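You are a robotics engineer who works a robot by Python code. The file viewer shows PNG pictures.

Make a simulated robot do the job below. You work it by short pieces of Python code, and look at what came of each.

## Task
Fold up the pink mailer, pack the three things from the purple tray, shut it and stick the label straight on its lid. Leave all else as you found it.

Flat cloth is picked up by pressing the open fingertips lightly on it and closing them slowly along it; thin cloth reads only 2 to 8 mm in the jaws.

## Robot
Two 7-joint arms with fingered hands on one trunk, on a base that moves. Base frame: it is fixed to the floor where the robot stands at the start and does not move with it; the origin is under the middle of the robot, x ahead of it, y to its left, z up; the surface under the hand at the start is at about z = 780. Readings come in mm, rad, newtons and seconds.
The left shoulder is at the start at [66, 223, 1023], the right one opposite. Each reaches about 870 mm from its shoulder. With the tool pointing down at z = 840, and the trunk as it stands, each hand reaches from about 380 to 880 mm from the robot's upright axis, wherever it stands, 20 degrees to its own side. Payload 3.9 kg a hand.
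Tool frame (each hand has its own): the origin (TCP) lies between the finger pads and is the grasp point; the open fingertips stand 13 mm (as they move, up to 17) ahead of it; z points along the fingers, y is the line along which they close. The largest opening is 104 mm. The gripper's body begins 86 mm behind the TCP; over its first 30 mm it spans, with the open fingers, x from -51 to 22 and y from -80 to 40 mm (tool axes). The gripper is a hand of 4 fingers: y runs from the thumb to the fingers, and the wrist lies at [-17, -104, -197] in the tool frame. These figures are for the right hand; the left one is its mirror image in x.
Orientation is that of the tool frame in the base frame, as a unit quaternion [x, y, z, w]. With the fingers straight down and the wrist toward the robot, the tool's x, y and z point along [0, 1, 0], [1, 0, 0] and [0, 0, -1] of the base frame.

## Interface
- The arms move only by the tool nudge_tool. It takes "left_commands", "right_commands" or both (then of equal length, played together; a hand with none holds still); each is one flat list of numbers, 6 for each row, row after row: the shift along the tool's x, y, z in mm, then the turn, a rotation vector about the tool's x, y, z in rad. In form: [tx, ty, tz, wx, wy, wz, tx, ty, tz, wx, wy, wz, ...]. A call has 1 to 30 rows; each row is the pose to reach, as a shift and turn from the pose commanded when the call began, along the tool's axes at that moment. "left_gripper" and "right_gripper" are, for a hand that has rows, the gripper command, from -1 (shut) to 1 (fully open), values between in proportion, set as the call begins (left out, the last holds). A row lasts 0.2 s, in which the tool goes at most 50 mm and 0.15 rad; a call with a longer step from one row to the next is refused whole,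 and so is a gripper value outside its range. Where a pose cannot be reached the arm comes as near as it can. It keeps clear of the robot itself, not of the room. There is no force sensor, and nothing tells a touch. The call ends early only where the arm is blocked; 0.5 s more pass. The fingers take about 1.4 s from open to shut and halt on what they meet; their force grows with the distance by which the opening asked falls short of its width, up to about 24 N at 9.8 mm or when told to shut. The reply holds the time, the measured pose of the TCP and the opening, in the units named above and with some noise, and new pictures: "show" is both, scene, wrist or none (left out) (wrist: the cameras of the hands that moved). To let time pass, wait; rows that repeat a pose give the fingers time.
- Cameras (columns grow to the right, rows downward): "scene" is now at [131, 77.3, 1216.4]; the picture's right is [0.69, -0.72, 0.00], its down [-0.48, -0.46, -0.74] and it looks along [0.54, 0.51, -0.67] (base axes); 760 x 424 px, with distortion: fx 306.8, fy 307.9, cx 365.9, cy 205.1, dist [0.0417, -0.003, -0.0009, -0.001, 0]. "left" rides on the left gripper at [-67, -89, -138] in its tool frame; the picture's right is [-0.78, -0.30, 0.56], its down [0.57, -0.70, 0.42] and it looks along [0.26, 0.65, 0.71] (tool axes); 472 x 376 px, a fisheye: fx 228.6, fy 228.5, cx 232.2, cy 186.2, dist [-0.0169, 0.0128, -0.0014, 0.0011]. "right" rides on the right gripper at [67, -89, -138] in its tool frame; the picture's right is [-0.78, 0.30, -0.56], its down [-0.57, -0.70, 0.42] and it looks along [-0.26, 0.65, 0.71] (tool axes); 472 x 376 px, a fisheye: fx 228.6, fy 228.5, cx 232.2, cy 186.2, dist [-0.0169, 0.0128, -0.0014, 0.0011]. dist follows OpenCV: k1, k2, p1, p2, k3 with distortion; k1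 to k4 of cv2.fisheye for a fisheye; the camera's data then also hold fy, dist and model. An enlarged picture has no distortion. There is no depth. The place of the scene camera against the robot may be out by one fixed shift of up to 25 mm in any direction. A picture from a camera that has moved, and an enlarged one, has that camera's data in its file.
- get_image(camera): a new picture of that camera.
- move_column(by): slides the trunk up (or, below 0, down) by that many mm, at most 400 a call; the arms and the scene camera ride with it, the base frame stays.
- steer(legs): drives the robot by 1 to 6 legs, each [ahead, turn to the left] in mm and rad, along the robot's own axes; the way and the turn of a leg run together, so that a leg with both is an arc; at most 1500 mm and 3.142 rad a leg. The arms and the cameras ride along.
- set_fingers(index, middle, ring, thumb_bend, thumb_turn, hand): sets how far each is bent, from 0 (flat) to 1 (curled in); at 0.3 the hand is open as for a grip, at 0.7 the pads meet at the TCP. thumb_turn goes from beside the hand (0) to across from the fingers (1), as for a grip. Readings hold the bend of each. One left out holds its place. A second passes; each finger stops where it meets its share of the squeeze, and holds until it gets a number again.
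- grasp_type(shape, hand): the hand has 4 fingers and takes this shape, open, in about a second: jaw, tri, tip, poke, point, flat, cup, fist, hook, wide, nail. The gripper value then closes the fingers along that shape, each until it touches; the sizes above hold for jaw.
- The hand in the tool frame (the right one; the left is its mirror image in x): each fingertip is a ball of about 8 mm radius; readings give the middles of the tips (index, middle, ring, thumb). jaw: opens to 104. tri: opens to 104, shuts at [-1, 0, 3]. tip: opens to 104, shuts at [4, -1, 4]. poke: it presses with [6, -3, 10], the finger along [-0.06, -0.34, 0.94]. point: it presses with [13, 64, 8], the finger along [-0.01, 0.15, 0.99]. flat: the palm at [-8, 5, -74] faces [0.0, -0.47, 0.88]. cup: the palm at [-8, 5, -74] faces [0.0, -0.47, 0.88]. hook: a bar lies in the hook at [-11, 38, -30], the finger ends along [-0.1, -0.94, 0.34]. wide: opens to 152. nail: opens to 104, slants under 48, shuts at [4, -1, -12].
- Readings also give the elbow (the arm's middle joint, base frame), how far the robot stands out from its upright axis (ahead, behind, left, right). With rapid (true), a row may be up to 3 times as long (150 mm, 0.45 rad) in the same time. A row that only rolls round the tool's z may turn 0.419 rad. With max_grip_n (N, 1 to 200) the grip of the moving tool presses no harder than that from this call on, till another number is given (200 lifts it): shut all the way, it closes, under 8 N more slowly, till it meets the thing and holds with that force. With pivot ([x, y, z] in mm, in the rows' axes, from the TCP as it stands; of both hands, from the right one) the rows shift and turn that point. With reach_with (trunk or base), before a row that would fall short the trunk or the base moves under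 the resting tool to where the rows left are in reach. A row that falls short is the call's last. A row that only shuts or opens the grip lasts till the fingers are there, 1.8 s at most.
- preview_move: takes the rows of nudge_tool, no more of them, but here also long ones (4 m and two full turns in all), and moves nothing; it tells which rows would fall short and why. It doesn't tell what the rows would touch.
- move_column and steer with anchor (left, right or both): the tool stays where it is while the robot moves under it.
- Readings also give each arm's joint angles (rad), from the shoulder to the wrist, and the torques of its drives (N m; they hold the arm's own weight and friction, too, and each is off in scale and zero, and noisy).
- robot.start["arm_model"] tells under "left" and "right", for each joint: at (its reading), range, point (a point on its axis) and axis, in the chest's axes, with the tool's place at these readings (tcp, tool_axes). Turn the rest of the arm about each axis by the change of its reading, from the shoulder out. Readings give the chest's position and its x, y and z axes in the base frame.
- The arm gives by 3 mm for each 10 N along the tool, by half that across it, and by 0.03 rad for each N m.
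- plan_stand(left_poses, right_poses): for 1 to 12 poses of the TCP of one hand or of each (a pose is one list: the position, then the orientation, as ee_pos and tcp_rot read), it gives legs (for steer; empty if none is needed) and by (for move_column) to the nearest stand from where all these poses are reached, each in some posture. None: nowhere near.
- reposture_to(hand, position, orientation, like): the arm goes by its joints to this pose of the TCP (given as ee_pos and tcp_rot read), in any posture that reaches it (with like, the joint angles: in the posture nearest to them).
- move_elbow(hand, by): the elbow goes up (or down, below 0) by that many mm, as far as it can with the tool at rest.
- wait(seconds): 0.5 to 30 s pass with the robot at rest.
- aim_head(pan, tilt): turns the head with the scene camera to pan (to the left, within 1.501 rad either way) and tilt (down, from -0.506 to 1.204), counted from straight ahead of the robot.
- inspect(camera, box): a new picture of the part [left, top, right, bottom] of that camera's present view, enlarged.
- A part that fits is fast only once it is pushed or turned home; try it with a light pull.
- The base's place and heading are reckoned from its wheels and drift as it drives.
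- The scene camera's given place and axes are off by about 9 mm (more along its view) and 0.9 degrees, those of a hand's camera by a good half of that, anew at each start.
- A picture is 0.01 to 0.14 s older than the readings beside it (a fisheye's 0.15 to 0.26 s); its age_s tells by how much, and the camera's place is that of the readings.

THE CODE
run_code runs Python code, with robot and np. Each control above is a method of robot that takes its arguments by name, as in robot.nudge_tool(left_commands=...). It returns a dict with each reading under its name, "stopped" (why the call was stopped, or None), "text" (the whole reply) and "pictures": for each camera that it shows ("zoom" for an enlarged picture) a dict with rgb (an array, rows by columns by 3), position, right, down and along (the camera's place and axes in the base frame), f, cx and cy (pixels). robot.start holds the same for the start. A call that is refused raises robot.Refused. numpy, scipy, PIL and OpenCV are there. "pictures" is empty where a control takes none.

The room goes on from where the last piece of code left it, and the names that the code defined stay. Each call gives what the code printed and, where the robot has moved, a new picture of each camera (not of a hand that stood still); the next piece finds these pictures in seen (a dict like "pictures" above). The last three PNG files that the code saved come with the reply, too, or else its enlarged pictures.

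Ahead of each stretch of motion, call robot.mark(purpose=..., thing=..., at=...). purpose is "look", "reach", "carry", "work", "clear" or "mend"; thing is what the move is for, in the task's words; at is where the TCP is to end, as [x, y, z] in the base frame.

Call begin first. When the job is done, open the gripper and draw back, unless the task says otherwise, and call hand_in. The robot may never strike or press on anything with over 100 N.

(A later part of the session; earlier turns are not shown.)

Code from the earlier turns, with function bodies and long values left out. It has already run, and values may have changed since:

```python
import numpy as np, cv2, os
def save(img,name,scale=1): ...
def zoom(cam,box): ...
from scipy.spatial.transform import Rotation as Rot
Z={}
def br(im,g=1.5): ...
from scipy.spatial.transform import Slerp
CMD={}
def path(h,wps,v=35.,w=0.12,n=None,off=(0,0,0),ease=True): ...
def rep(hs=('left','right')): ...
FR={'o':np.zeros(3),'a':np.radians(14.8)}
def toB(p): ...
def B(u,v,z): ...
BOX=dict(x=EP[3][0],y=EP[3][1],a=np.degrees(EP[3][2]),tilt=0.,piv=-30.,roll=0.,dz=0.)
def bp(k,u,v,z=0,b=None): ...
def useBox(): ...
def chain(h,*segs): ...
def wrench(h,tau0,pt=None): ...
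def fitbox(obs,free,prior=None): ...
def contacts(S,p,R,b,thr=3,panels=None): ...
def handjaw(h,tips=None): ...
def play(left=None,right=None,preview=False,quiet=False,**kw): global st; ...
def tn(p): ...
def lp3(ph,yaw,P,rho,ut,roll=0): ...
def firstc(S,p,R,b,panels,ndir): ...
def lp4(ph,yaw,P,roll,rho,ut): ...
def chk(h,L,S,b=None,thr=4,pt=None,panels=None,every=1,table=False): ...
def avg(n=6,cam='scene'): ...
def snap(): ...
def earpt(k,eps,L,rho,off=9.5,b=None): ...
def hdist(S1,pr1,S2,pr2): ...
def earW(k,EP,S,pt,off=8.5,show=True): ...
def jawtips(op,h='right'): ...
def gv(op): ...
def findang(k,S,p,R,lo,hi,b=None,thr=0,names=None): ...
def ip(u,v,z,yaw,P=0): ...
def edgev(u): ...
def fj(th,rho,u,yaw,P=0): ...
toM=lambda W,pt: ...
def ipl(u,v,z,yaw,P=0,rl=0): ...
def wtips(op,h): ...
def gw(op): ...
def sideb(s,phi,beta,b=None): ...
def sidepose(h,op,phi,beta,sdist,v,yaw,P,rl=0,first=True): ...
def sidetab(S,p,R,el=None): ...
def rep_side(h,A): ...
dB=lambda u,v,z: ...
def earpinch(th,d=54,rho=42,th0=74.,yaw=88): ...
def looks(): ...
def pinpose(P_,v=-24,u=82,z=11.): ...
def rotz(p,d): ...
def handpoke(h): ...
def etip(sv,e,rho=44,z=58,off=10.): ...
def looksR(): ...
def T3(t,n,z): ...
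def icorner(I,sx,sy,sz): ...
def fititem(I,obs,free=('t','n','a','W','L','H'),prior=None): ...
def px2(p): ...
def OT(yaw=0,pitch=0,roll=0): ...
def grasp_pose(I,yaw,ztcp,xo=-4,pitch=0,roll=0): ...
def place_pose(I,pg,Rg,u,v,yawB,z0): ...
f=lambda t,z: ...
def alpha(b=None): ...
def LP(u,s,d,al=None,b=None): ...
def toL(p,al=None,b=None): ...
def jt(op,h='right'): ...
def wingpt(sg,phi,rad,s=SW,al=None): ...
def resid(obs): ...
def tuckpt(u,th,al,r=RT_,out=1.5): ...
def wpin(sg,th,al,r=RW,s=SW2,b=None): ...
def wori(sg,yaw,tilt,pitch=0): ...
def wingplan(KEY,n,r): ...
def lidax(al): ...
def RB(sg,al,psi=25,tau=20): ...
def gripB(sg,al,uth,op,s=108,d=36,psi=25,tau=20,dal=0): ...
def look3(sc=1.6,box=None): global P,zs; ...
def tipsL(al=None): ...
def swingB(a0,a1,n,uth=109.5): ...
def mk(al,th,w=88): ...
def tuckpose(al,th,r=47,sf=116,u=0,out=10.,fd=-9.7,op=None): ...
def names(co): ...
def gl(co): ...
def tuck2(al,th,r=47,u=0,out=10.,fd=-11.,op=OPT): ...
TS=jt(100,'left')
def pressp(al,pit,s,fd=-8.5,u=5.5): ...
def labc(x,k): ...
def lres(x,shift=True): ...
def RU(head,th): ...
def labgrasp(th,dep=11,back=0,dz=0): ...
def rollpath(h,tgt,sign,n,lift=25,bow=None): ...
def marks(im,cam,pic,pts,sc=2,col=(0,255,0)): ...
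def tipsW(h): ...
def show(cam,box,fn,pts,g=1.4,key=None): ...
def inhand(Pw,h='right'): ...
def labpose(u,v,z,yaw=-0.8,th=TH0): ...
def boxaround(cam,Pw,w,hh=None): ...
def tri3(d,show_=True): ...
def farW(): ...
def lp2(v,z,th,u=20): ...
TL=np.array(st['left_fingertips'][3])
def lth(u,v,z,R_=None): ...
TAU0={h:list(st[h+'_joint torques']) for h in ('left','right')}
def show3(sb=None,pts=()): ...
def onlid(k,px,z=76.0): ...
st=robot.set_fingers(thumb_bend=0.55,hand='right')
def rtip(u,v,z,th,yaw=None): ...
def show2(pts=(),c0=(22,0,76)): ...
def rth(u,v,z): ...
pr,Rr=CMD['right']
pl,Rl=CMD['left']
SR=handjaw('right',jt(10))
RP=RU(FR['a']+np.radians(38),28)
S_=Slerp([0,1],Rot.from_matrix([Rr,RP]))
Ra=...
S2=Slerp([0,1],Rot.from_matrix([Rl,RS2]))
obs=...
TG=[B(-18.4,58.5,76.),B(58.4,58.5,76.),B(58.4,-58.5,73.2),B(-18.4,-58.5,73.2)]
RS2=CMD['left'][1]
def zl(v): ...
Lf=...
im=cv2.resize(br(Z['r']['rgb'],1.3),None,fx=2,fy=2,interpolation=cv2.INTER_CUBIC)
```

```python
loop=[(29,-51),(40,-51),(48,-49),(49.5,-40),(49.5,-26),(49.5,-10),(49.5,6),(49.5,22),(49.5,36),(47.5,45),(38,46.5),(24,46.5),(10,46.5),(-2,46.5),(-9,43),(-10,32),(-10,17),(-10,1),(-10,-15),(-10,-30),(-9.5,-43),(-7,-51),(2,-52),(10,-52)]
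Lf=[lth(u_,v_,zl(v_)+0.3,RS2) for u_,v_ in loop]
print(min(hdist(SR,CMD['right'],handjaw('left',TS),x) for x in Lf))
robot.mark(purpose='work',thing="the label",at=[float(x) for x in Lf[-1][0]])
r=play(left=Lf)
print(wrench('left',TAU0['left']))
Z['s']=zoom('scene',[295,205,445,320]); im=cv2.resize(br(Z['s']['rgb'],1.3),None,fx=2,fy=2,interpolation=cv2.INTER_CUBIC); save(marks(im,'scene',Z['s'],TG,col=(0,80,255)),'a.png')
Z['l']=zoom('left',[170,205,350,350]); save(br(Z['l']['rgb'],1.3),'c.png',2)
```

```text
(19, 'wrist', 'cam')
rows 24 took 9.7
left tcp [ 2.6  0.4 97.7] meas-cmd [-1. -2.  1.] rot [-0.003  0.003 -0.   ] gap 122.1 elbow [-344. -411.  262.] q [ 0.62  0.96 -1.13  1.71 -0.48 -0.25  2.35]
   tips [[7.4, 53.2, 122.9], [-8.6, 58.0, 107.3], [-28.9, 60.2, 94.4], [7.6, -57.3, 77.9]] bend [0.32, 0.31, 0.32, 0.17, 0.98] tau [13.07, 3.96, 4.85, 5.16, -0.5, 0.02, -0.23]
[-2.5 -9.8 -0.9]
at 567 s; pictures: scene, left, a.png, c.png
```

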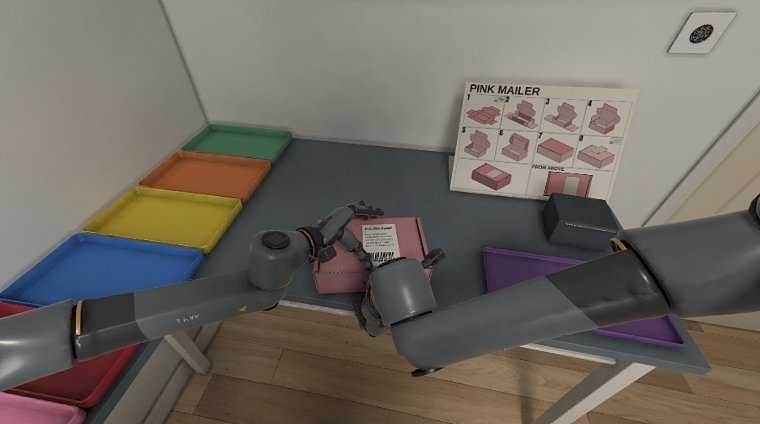

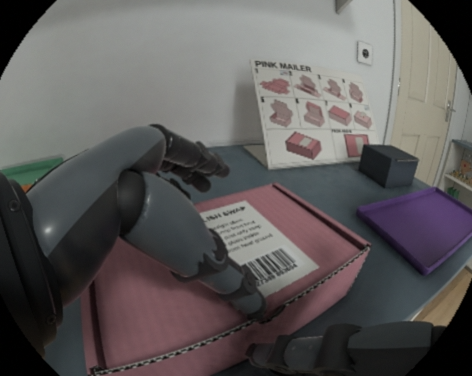

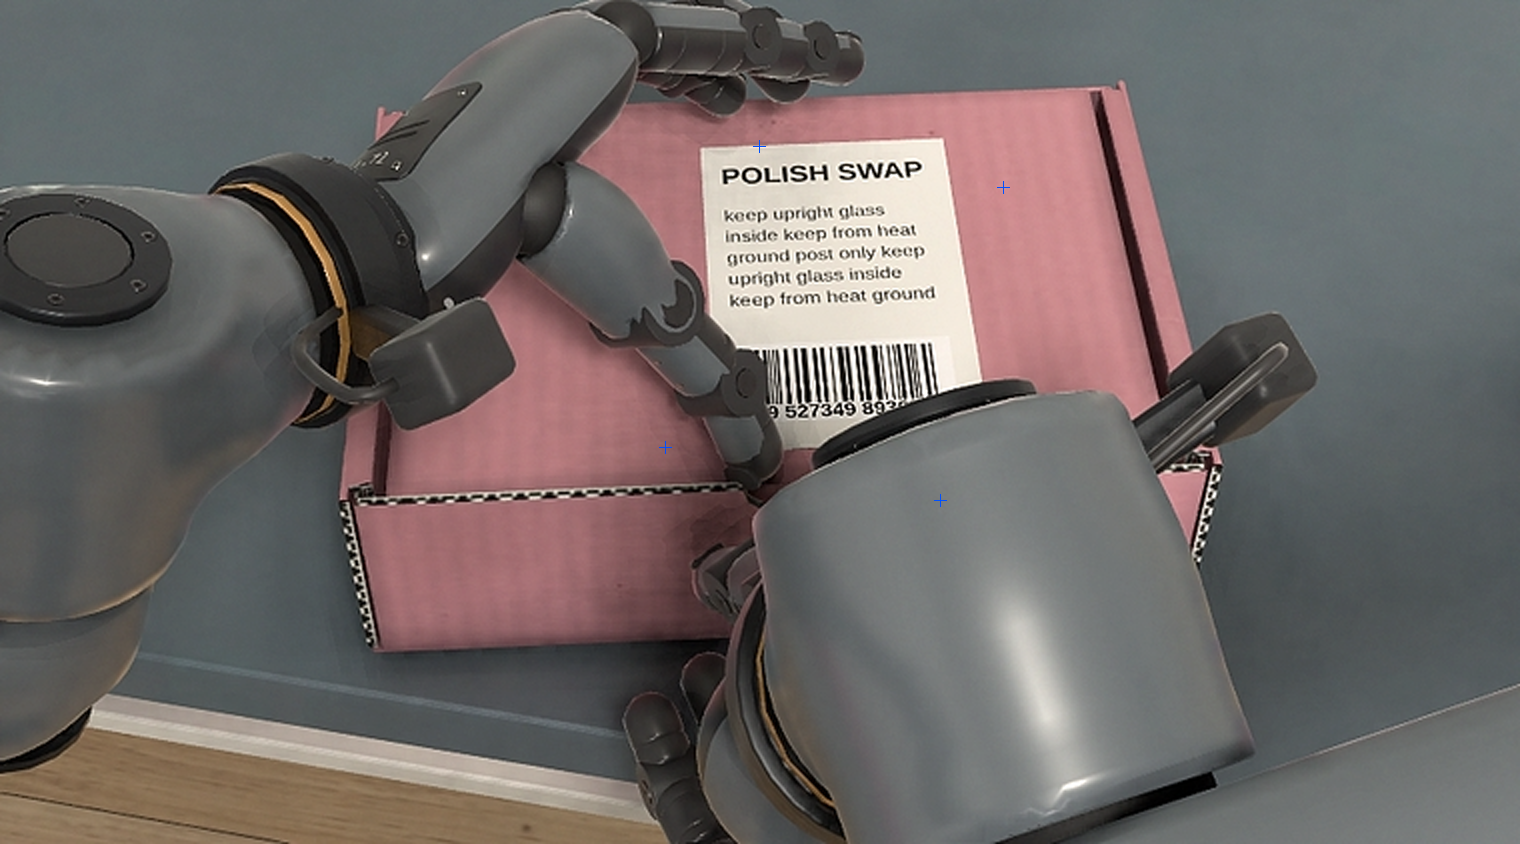

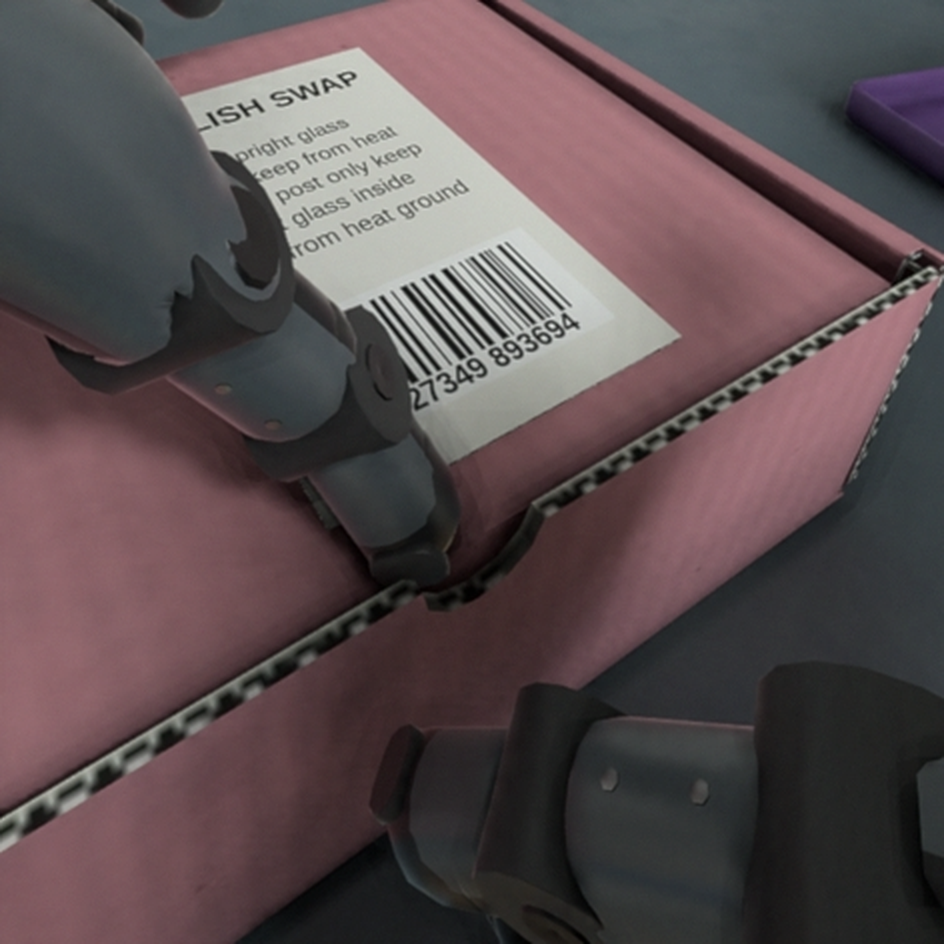

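```python
obs=[('scene',Z['s'],2,{('F',-115.6,-74.3,-1.5):(378,651),('F',-115.6,-146.4,-1.5):(358,503),('oR',191.8,75.8,-1.5):(1124,82),('oL',-191.8,-75.3,-1.5):(339,501),('oL',-191.8,75.8,-1.5):(378,108),('oR',191.8,-75.3,-1.5):(1222,465)})]
fitbox(obs,['x','y','a']); resid(obs); useBox()
print('front corners',tn(bp('F',-115.6,-74.3)),tn(bp('F',115.6,-74.3)))
print('scene: BL',onlid('s',(701,148),75.7),'BR',onlid('s',(944,139),75.7),'R edge',onlid('s',(982,380),71.5),'lid back',onlid('s',(625,104)),onlid('s',(1088,88)))
BOX['lid']=92.5+90-BOX['Bk']
rep()
RS2=CMD['left'][1]; c0=toB(CMD['left'][0]+RS2@TL); print(c0)
Lf=[lth(u_,v_,z_,RS2) for u_,v_,z_ in [(c0[0],c0[1]+1,82),(c0[0]+1,c0[1]+5,92),(12,-32,99),(30,2,101),(44,32,97),(49,44,89),(49.5,45.5,83),(49.5,45.5,78.5),(49.5,45.5,78),(49,45.5,85),(40,45,94),(18,45,97),(-3,45,94),(-8.5,45,87),(-9,45.5,82),(-9,45.5,78.5),(-9,45.5,78),(-9,45.5,86),(-12,42,102)]]
pl=Lf[-1][0]; sv=CMD['left']; CMD['left']=Lf[-1]
Lf+=path('left',[(pl+dB(-40,-25,35),RS2),(pl+dB(-150,-80,60),RS2)],v=38,ease=False); CMD['left']=sv
pr,Rr=CMD['right']
Ra=path('right',[(pr+dB(3,-28,8),Rr),(pr+dB(60,-55,55),Rr),(pr+dB(190,-70,110),Rr)],v=32)
SO=handjaw('right',jt(60))
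print(min(hdist(SO,a_,handjaw('left',TS),b_) for a_,b_ in zip(Ra+[Ra[-1]]*20,Lf)))
chk('right',Ra,SO,thr=10,table=True); chk('left',Lf[-6:],handjaw('left',TS),thr=10,table=True)
play(left=Lf,right=Ra,preview=True)
```

```text
{'x': 335.3, 'y': 400.2, 'a': 27.3} origin in frame [-4.5  7.5] rms 0.64
scene {('F', -115.6, -74.3, -1.5): [4, 2], ('F', -115.6, -146.4, -1.5): [-4, 3], ('oR', 191.8, 75.8, -1.5): [0, -1], ('oL', -191.8, -75.3, -1.5): [0, -2], ('oL', -191.8, 75.8, -1.5): [1, -2], ('oR', 191.8, -75.3, -1.5): [-1, 0]}
front corners [-398.636  328.15 ] [-172.982  378.488]
scene: BL [-17.6  53.3] BR [58.7 53.5] R edge [ 59.2 -39. ] lid back [-41.1  73.8] [107.5  73.9]
left tcp [ 4.9 -8.8 97.7] meas-cmd [-1.5 -1.7  1. ] rot [-0.002  0.003 -0.   ] gap 122.1 elbow [-441. -310.  262.] q [ 0.62  0.96 -1.13  1.71 -0.48 -0.25  2.35]
   tips [[24.0, 40.7, 122.9], [10.0, 49.6, 107.3], [-9.0, 57.4, 94.4], [-6.2, -65.6, 77.9]] bend [0.32, 0.31, 0.32, 0.17, 0.98] tau [13.07, 3.96, 4.85, 5.16, -0.5, 0.02, -0.23]
right tcp [ -12.1 -100.4   47.6] meas-cmd [-0.6  0.4  0.3] rot [-0.005 -0.004 -0.002] gap 8.8 elbow [ 309. -319.  418.] q [ 1.53  0.71 -1.97  2.03  0.76 -0.78 -1.72]
   tips [[-4.0, -99.3, 33.9], [-20.5, -107.3, 34.3], [-37.7, -119.3, 35.6], [-16.4, -91.7, 58.3]] bend [0.66, 0.66, 0.66, 0.67, 1.0] tau [14.3, 3.74, 6.64, 0.2, -0.94, 0.05, 0.02]
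[ -2.357 -61.216  75.42 ]
(27, 'thumb', 'thumb')
0 [ -11 -125   53] e0 q4 2.12 el [ 345 -353  341] {'index-table': 8.7, 'middle-table': 8.5}
1 [   3 -134   64] e0 q4 2.19 el [ 361 -367  343] {}
2 [  24 -145   83] e0 q4 2.28 el [ 381 -384  357] {}
3 [  49 -156  103] e0 q4 2.38 el [ 403 -406  373] {}
4 [  75 -165  118] e0 q4 2.45 el [ 421 -433  388] {}
5 [ 103 -170  131] e0 q4 2.51 el [ 436 -461  404] {}
6 [ 131 -171  143] e12 q4 2.51 el [ 446 -489  418] {}
7 [ 156 -172  151] e18 q4 2.51 el [ 451 -513  431] {}
8 [ 178 -171  157] e17 q4 2.51 el [ 454 -533  439] {}
0 [ -3  96 123] e0 q4 1.48 el [-399 -281  261] {}
1 [-27  81 148] e0 q4 1.65 el [-426 -299  263] {}
2 [-55  65 163] e0 q4 1.77 el [-450 -318  266] {}
3 [-85  49 173] e0 q4 1.87 el [-475 -339  277] {}
4 [-118   32  181] e0 q4 1.95 el [-500 -361  296] {}
5 [-153   16  183] e0 q4 2.01 el [-523 -383  325] {}
24 rows; every row is in reach
at 570 s; pictures: scene
```

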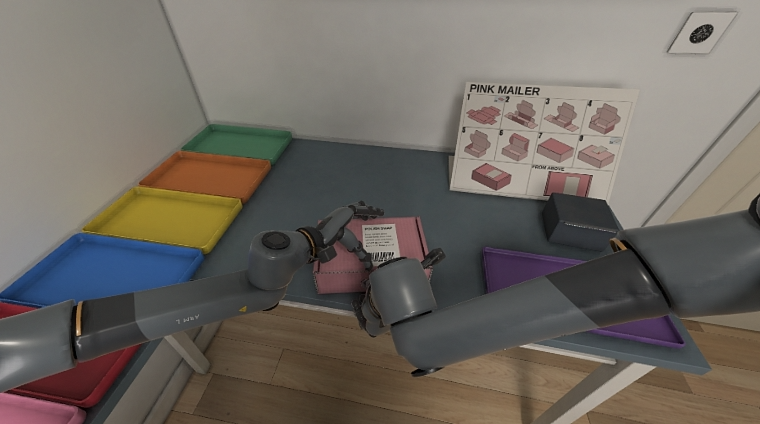

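```python
La=Lf[:19]; pl=La[-1][0]; sv=CMD['left']; CMD['left']=La[-1]
Lb=path('left',[(pl+dB(-45,-8,38),RS2),(pl+dB(-175,-15,75),RS2)],v=38,ease=False); CMD['left']=sv
Ra=path('right',[(pr+dB(3,-22,10),Rr),(pr+dB(45,-42,60),Rr)],v=22,ease=False)
sv=CMD['right']; CMD['right']=Ra[-1]
Rb=path('right',[(pr+dB(110,-48,100),Rr),(pr+dB(235,-40,125),Rr)],v=34); CMD['right']=sv
chk('right',Ra,SR,thr=10,table=True); chk('right',Rb,handjaw('right',jt(104)),thr=15,table=True); chk('left',Lb,handjaw('left',TS),thr=15,table=True)
print(min(hdist(SR,a_,handjaw('left',TS),b_) for a_,b_ in zip(Ra+[Ra[-1]]*20,La)), np.round(tn(Rb[-1][0])),np.round(tn(Lb[-1][0])))
robot.mark(purpose='work',thing="the label",at=[float(x) for x in La[-2][0]])
r=play(left=La,right=Ra)
robot.mark(purpose='clear',thing="the pink mailer",at=[float(x) for x in Rb[-1][0]])
r=play(left=Lb,right=Rb,right_gripper=1)
Z['s']=zoom('scene',[290,195,450,320]); save(br(Z['s']['rgb'],1.3),'a.png',2)
Z['l']=zoom('left',boxaround('left',B(0,0,70),70)); save(br(Z['l']['rgb'],1.3),'b.png',2)
Z['r']=zoom('right',boxaround('right',B(0,0,60),70)); save(br(Z['r']['rgb'],1.3),'c.png',2)
```

```text
0 [ -11 -120   54] e0 q4 2.11 el [ 344 -352  344] {}
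1 [  -2 -126   64] e0 q4 2.16 el [ 355 -361  344] {}
2 [   9 -132   76] e0 q4 2.21 el [ 366 -368  353] {}
3 [  21 -137   91] e0 q4 2.27 el [ 377 -377  363] {}
4 [  33 -143  107] e0 q4 2.33 el [ 389 -389  376] {}
0 [  53 -145  122] e0 q4 2.38 el [ 402 -402  400] {}
1 [  77 -148  138] e0 q4 2.43 el [ 418 -427  406] {}
2 [ 106 -149  150] e0 q4 2.47 el [ 432 -454  418] {}
3 [ 138 -149  159] e0 q4 2.48 el [ 443 -482  431] {}
4 [ 170 -147  167] e0 q4 2.48 el [ 449 -508  441] {}
5 [ 199 -144  171] e0 q4 2.46 el [ 452 -527  449] {}
6 [ 223 -141  172] e0 q4 2.43 el [ 453 -541  453] {}
0 [-27  91 147] e0 q4 1.58 el [-424 -285  282] {}
1 [-53  88 164] e0 q4 1.67 el [-443 -298  288] {}
2 [-81  85 176] e0 q4 1.73 el [-462 -308  302] {}
3 [-111   83  187] e0 q4 1.78 el [-481 -318  324] {}
4 [-144   81  195] e0 q4 1.81 el [-496 -326  359] {}
5 [-178   81  198] e0 q4 1.80 el [-502 -327  408] {}
(37, 'thumb', 'thumb') [-53. 337.] [-494.  466.]
rows 19 took 9.8
left tcp [ -3.5  95.4 121.5] meas-cmd [-0.3 -0.8 -1.8] rot [ 0.001  0.002 -0.   ] gap 101.0 elbow [-403. -270.  283.] q [ 0.82  0.86 -1.16  1.37 -0.24 -0.05  2.22]
   tips [[15.5, 144.7, 146.9], [1.5, 153.7, 131.3], [-17.3, 161.5, 118.4], [-12.6, 41.2, 99.6]] bend [0.32, 0.31, 0.32, 0.32, 0.98] tau [17.44, 4.66, 6.94, 3.26, -0.33, 0.04, -0.03]
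right tcp [  33.8 -144.1  107.2] meas-cmd [ 0.3 -1.3 -0.1] rot [-0.005 -0.002 -0.004] gap 8.8 elbow [ 361. -363.  466.] q [ 1.63  0.98 -1.99  2.33  0.78 -0.82 -1.75]
   tips [[41.8, -143.0, 93.5], [25.3, -150.9, 93.9], [8.1, -162.9, 95.3], [29.5, -135.4, 117.9]] bend [0.66, 0.66, 0.66, 0.67, 1.0] tau [12.67, 3.75, 6.34, 0.61, -0.99, -0.07, 0.04]
rows 7 took 2.0
left tcp [-180.4   79.3  199.6] meas-cmd [-2.1 -1.8  1.3] rot [ 0.001  0.002 -0.   ] gap 99.9 elbow [-505. -342.  347.] q [ 0.63  1.33 -0.95  1.57 -0.26  0.24  2.34]
   tips [[-161.3, 128.7, 225.0], [-175.3, 137.7, 209.4], [-194.2, 145.5, 196.5], [-188.0, 25.1, 177.6]] bend [0.32, 0.31, 0.32, 0.2, 0.98] tau [15.59, 7.79, 6.89, 1.61, 0.36, -0.04, 0.03]
right tcp [ 222.1 -142.8  171.8] meas-cmd [-1.4 -2.  -0.5] rot [-0.005 -0.002 -0.004] gap 100.7 elbow [ 438. -525.  512.] q [ 1.87  1.62 -2.16  2.42  1.26 -0.67 -2.54]
   tips [[243.6, -161.1, 118.9], [223.6, -170.6, 118.0], [203.1, -183.5, 120.0], [209.2, -116.8, 223.8]] bend [0.31, 0.3, 0.3, 0.34, 0.98] tau [10.25, -0.41, 6.37, -0.81, -1.02, 0.28, 0.1]
at 577 s; pictures: scene, right, left, a.png, b.png, c.png
```

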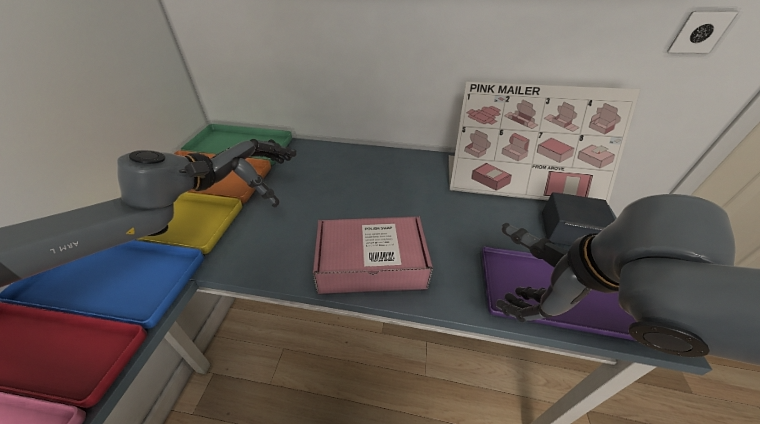

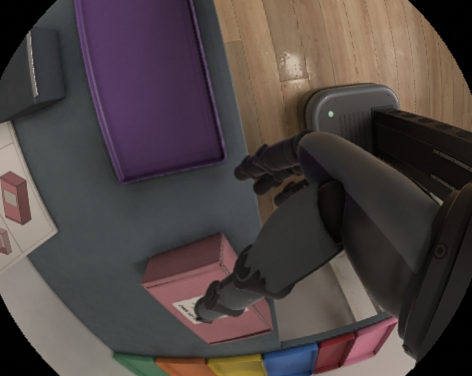

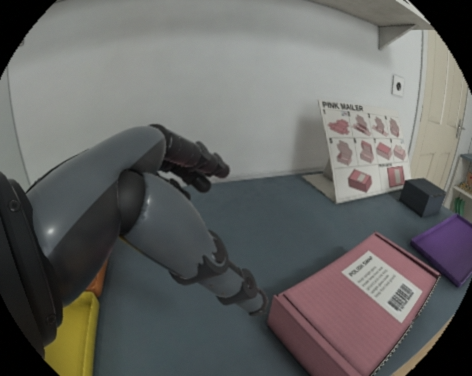

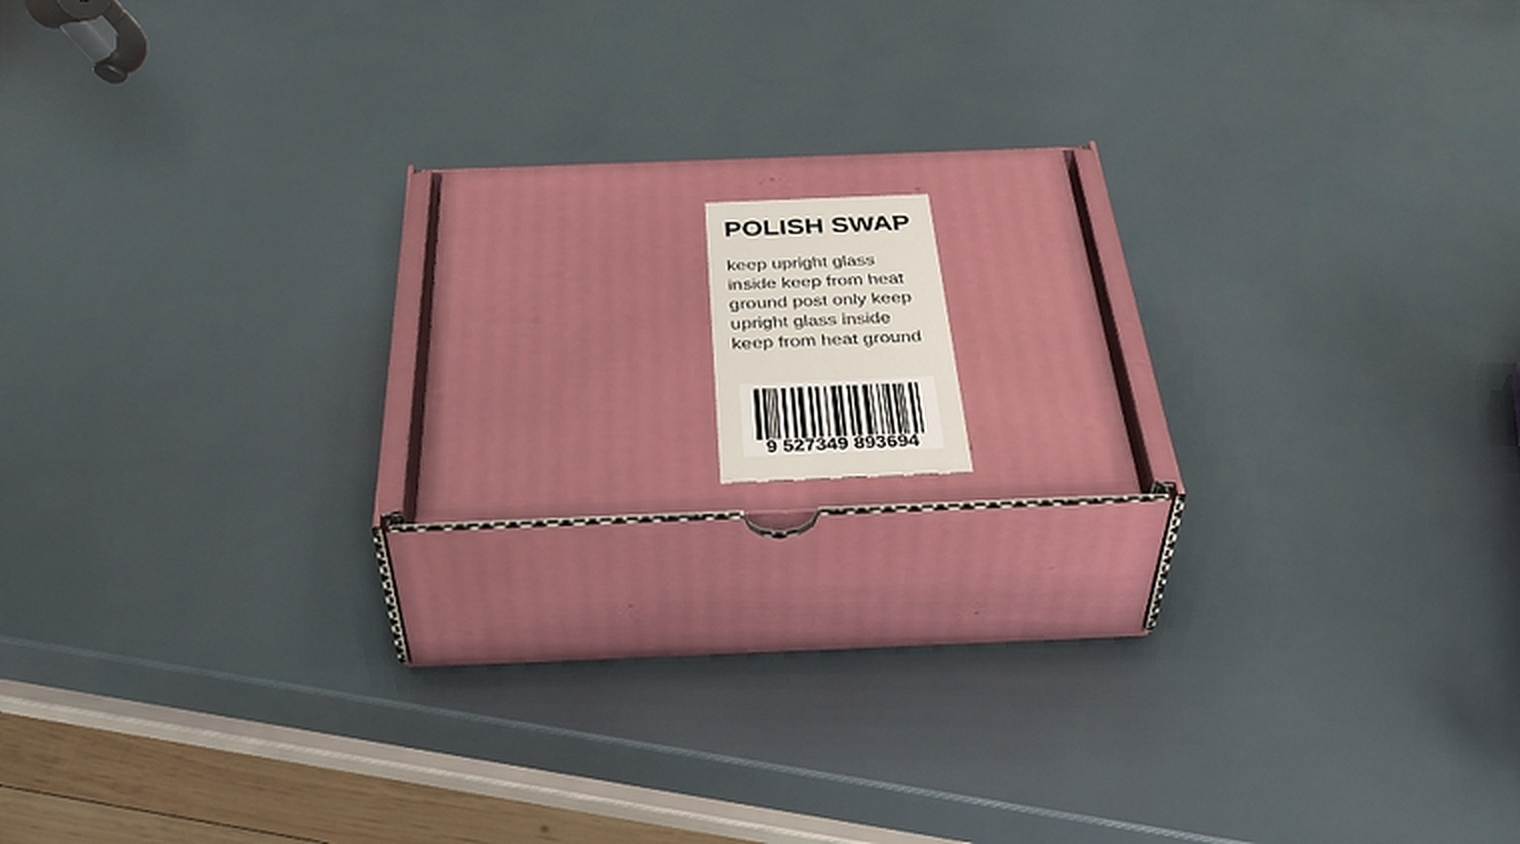

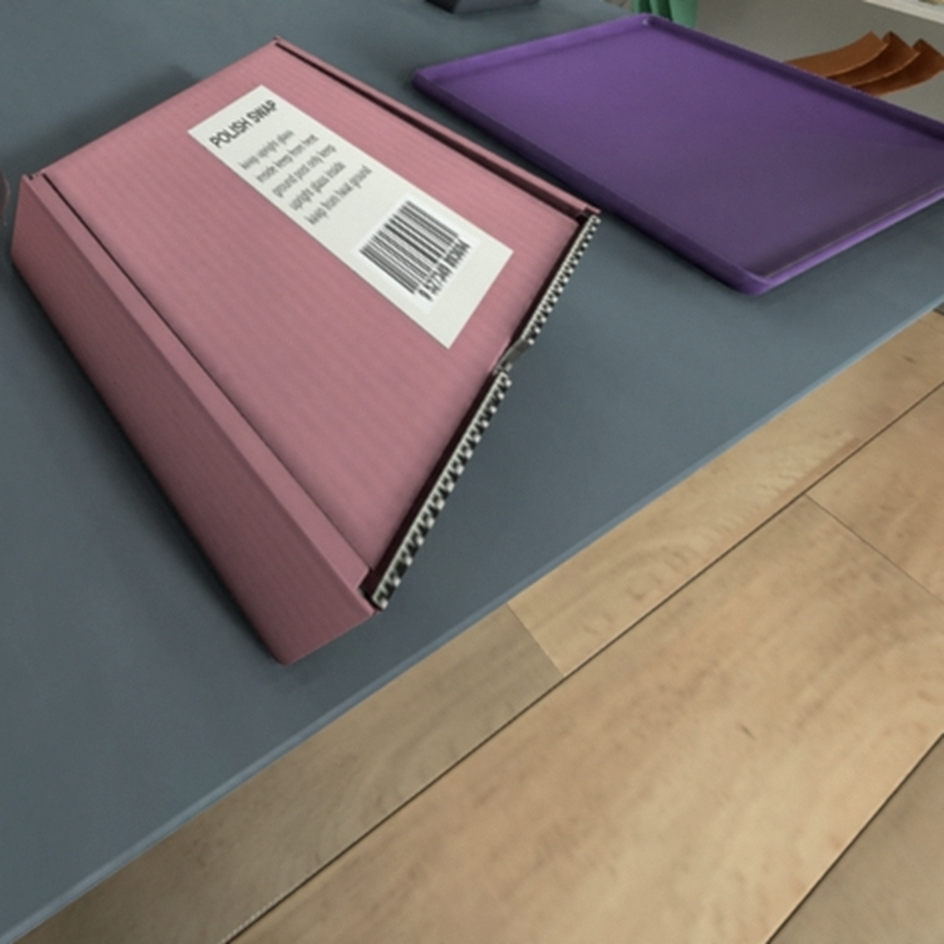

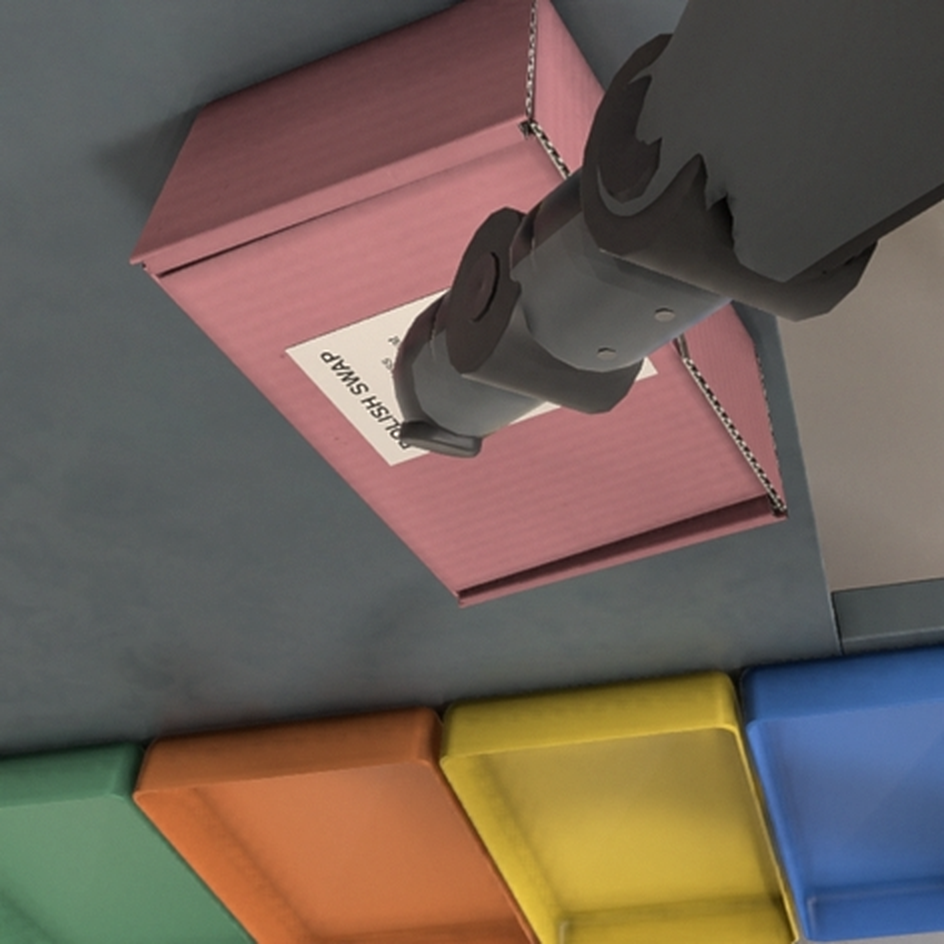

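```python
old=Z['s']
obs=[('scene',old,2,{('F',-115.6,-74.3,-1.5):(411,668),('F',115.6,-74.3,-1.5):(1146,634),('F',-115.6,-146.4,-1.5):(389,531),('F',115.6,-146.4,-1.5):(1168,499),('oR',191.8,75.8,-1.5):(1096,143),('oL',-191.8,-75.3,-1.5):(372,529),('oL',-191.8,75.8,-1.5):(410,167),('oR',191.8,-75.3,-1.5):(1185,495)})]
fitbox(obs,['x','y','a']); useBox()
o=tri3({'BL':dict(s=(705,203),l=(187,131)),'BR':dict(s=(929,194),l=(262,85)),'FR':dict(s=(973,471),l=(513,251)),'FL':dict(s=(720,484),l=(448,348))})
C_={k:toB(v) for k,v in o.items()}
print('centre',np.round(np.mean(list(C_.values()),0),1),'skew',[round(float(np.degrees(np.arctan2(*(C_[a]-C_[b])[[0,1]]))),2) for a,b in [('BL','FL'),('BR','FR')]])
print('front corners n',tn(bp('F',-115.6,-74.3))[1].round(),tn(bp('F',115.6,-74.3))[1].round())
st=robot.wait(seconds=5)
z2=zoom('scene',[290,195,450,320]); save(br(z2['rgb'],1.3),'a.png',2)
sc_=robot.get_image(camera='scene')['pictures']['scene']; save(br(sc_['rgb'],1.2),'b.png',1.8)
```

```text
{'x': 335.4, 'y': 400.0, 'a': 27.4} origin in frame [0.2 0. ] rms 0.74
BL [-17.8  52.7  76.7] [0.4 0.4] in hand [-131.6  -49.2  291.7]
BR [58.5 52.9 76.6] [0.1 0.1] in hand [-62.7 -33.6 263. ]
FR [ 58.7 -60.7  72.7] [0.2 0.2] in hand [-111.4   18.5  174.4]
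FL [-17.3 -61.2  72.6] [0.7 0.7] in hand [-180.2    3.3  202.9]
centre [20.5 -4.1 74.7] skew [-0.23, -0.11]
front corners n 328.0 379.0
at 582 s; pictures: scene, a.png, b.png
```

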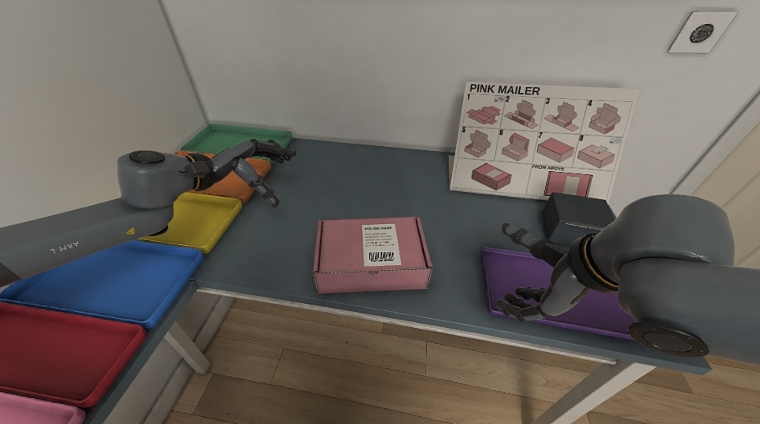

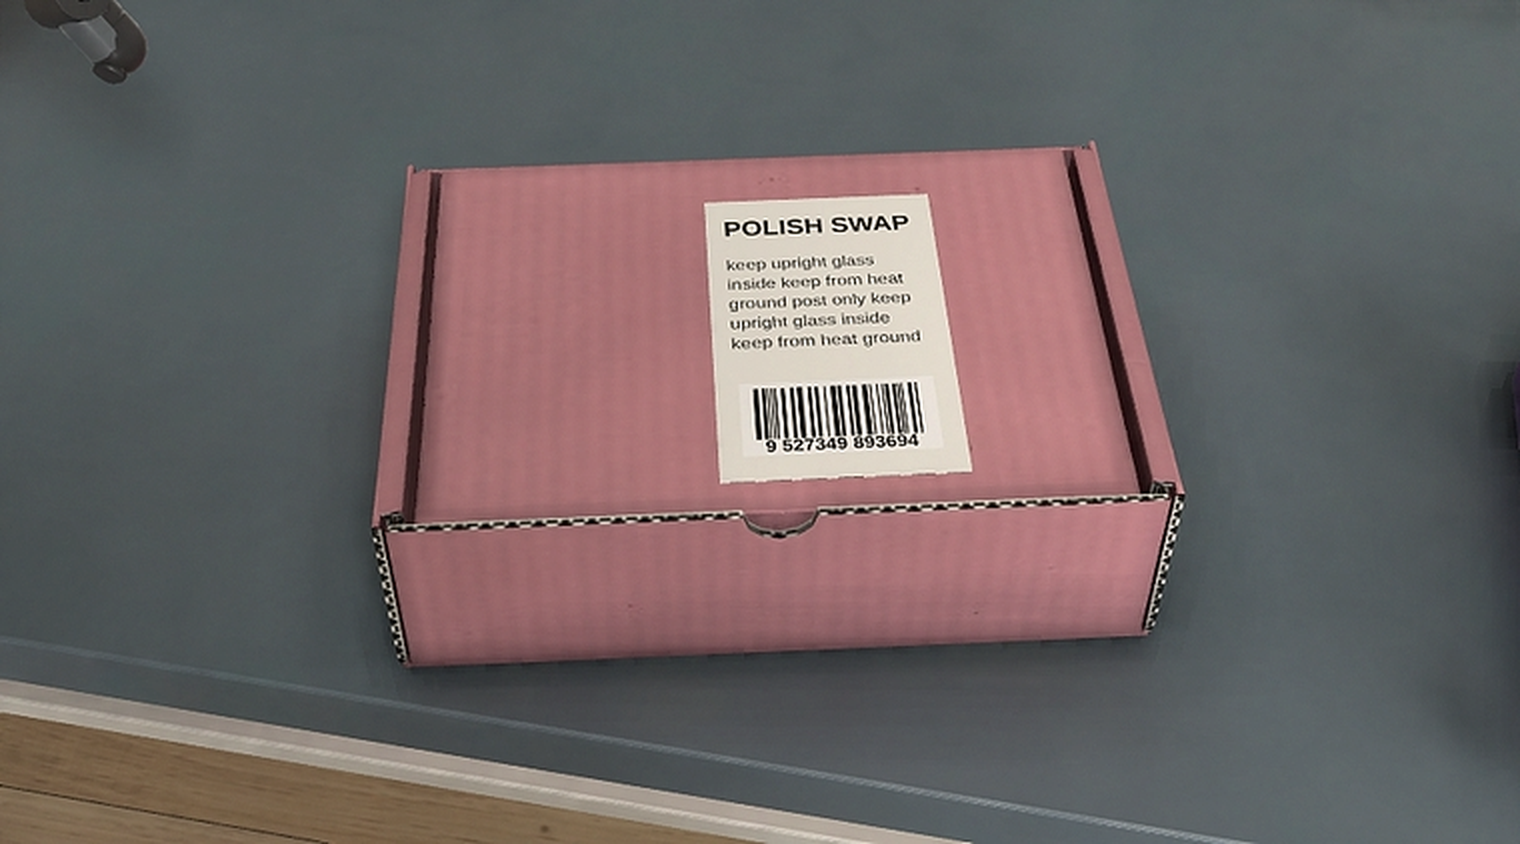

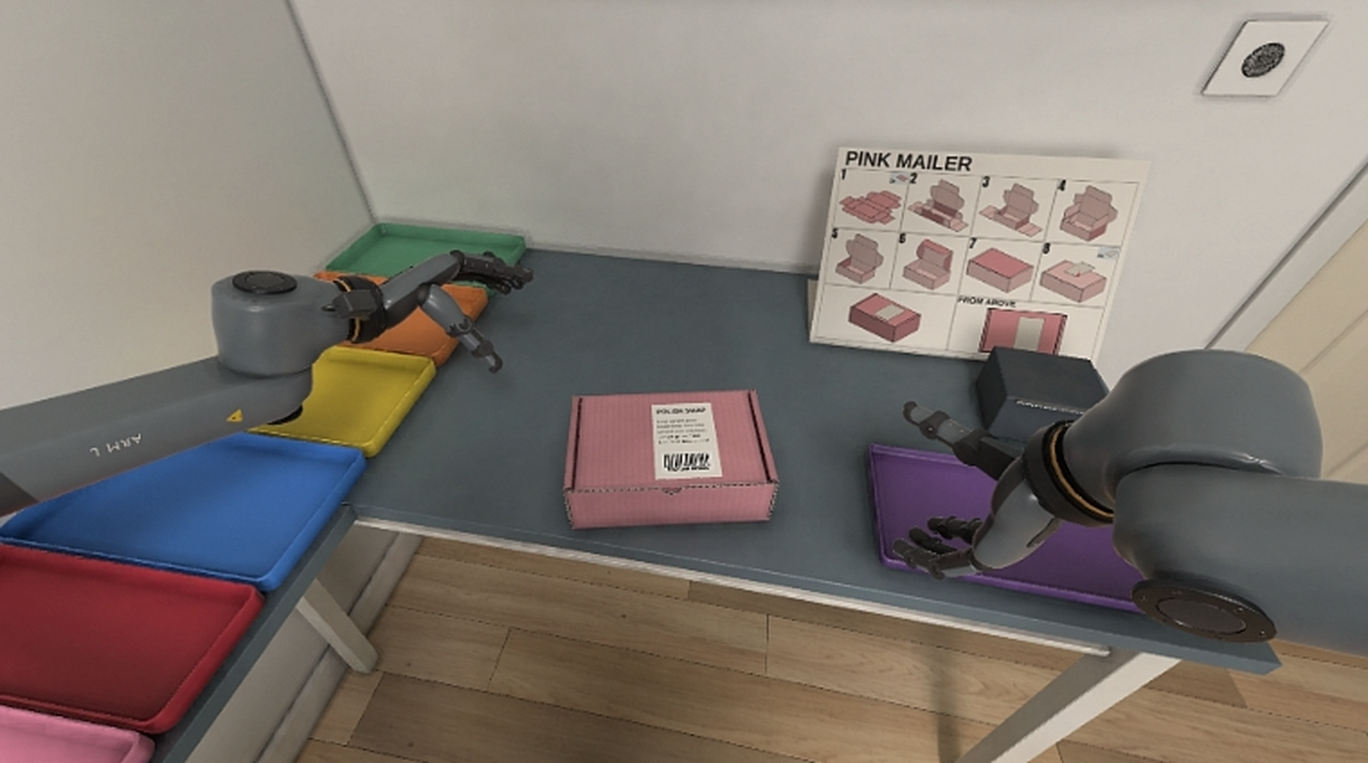

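Request:
hand_in()

```text
Handed in.
```

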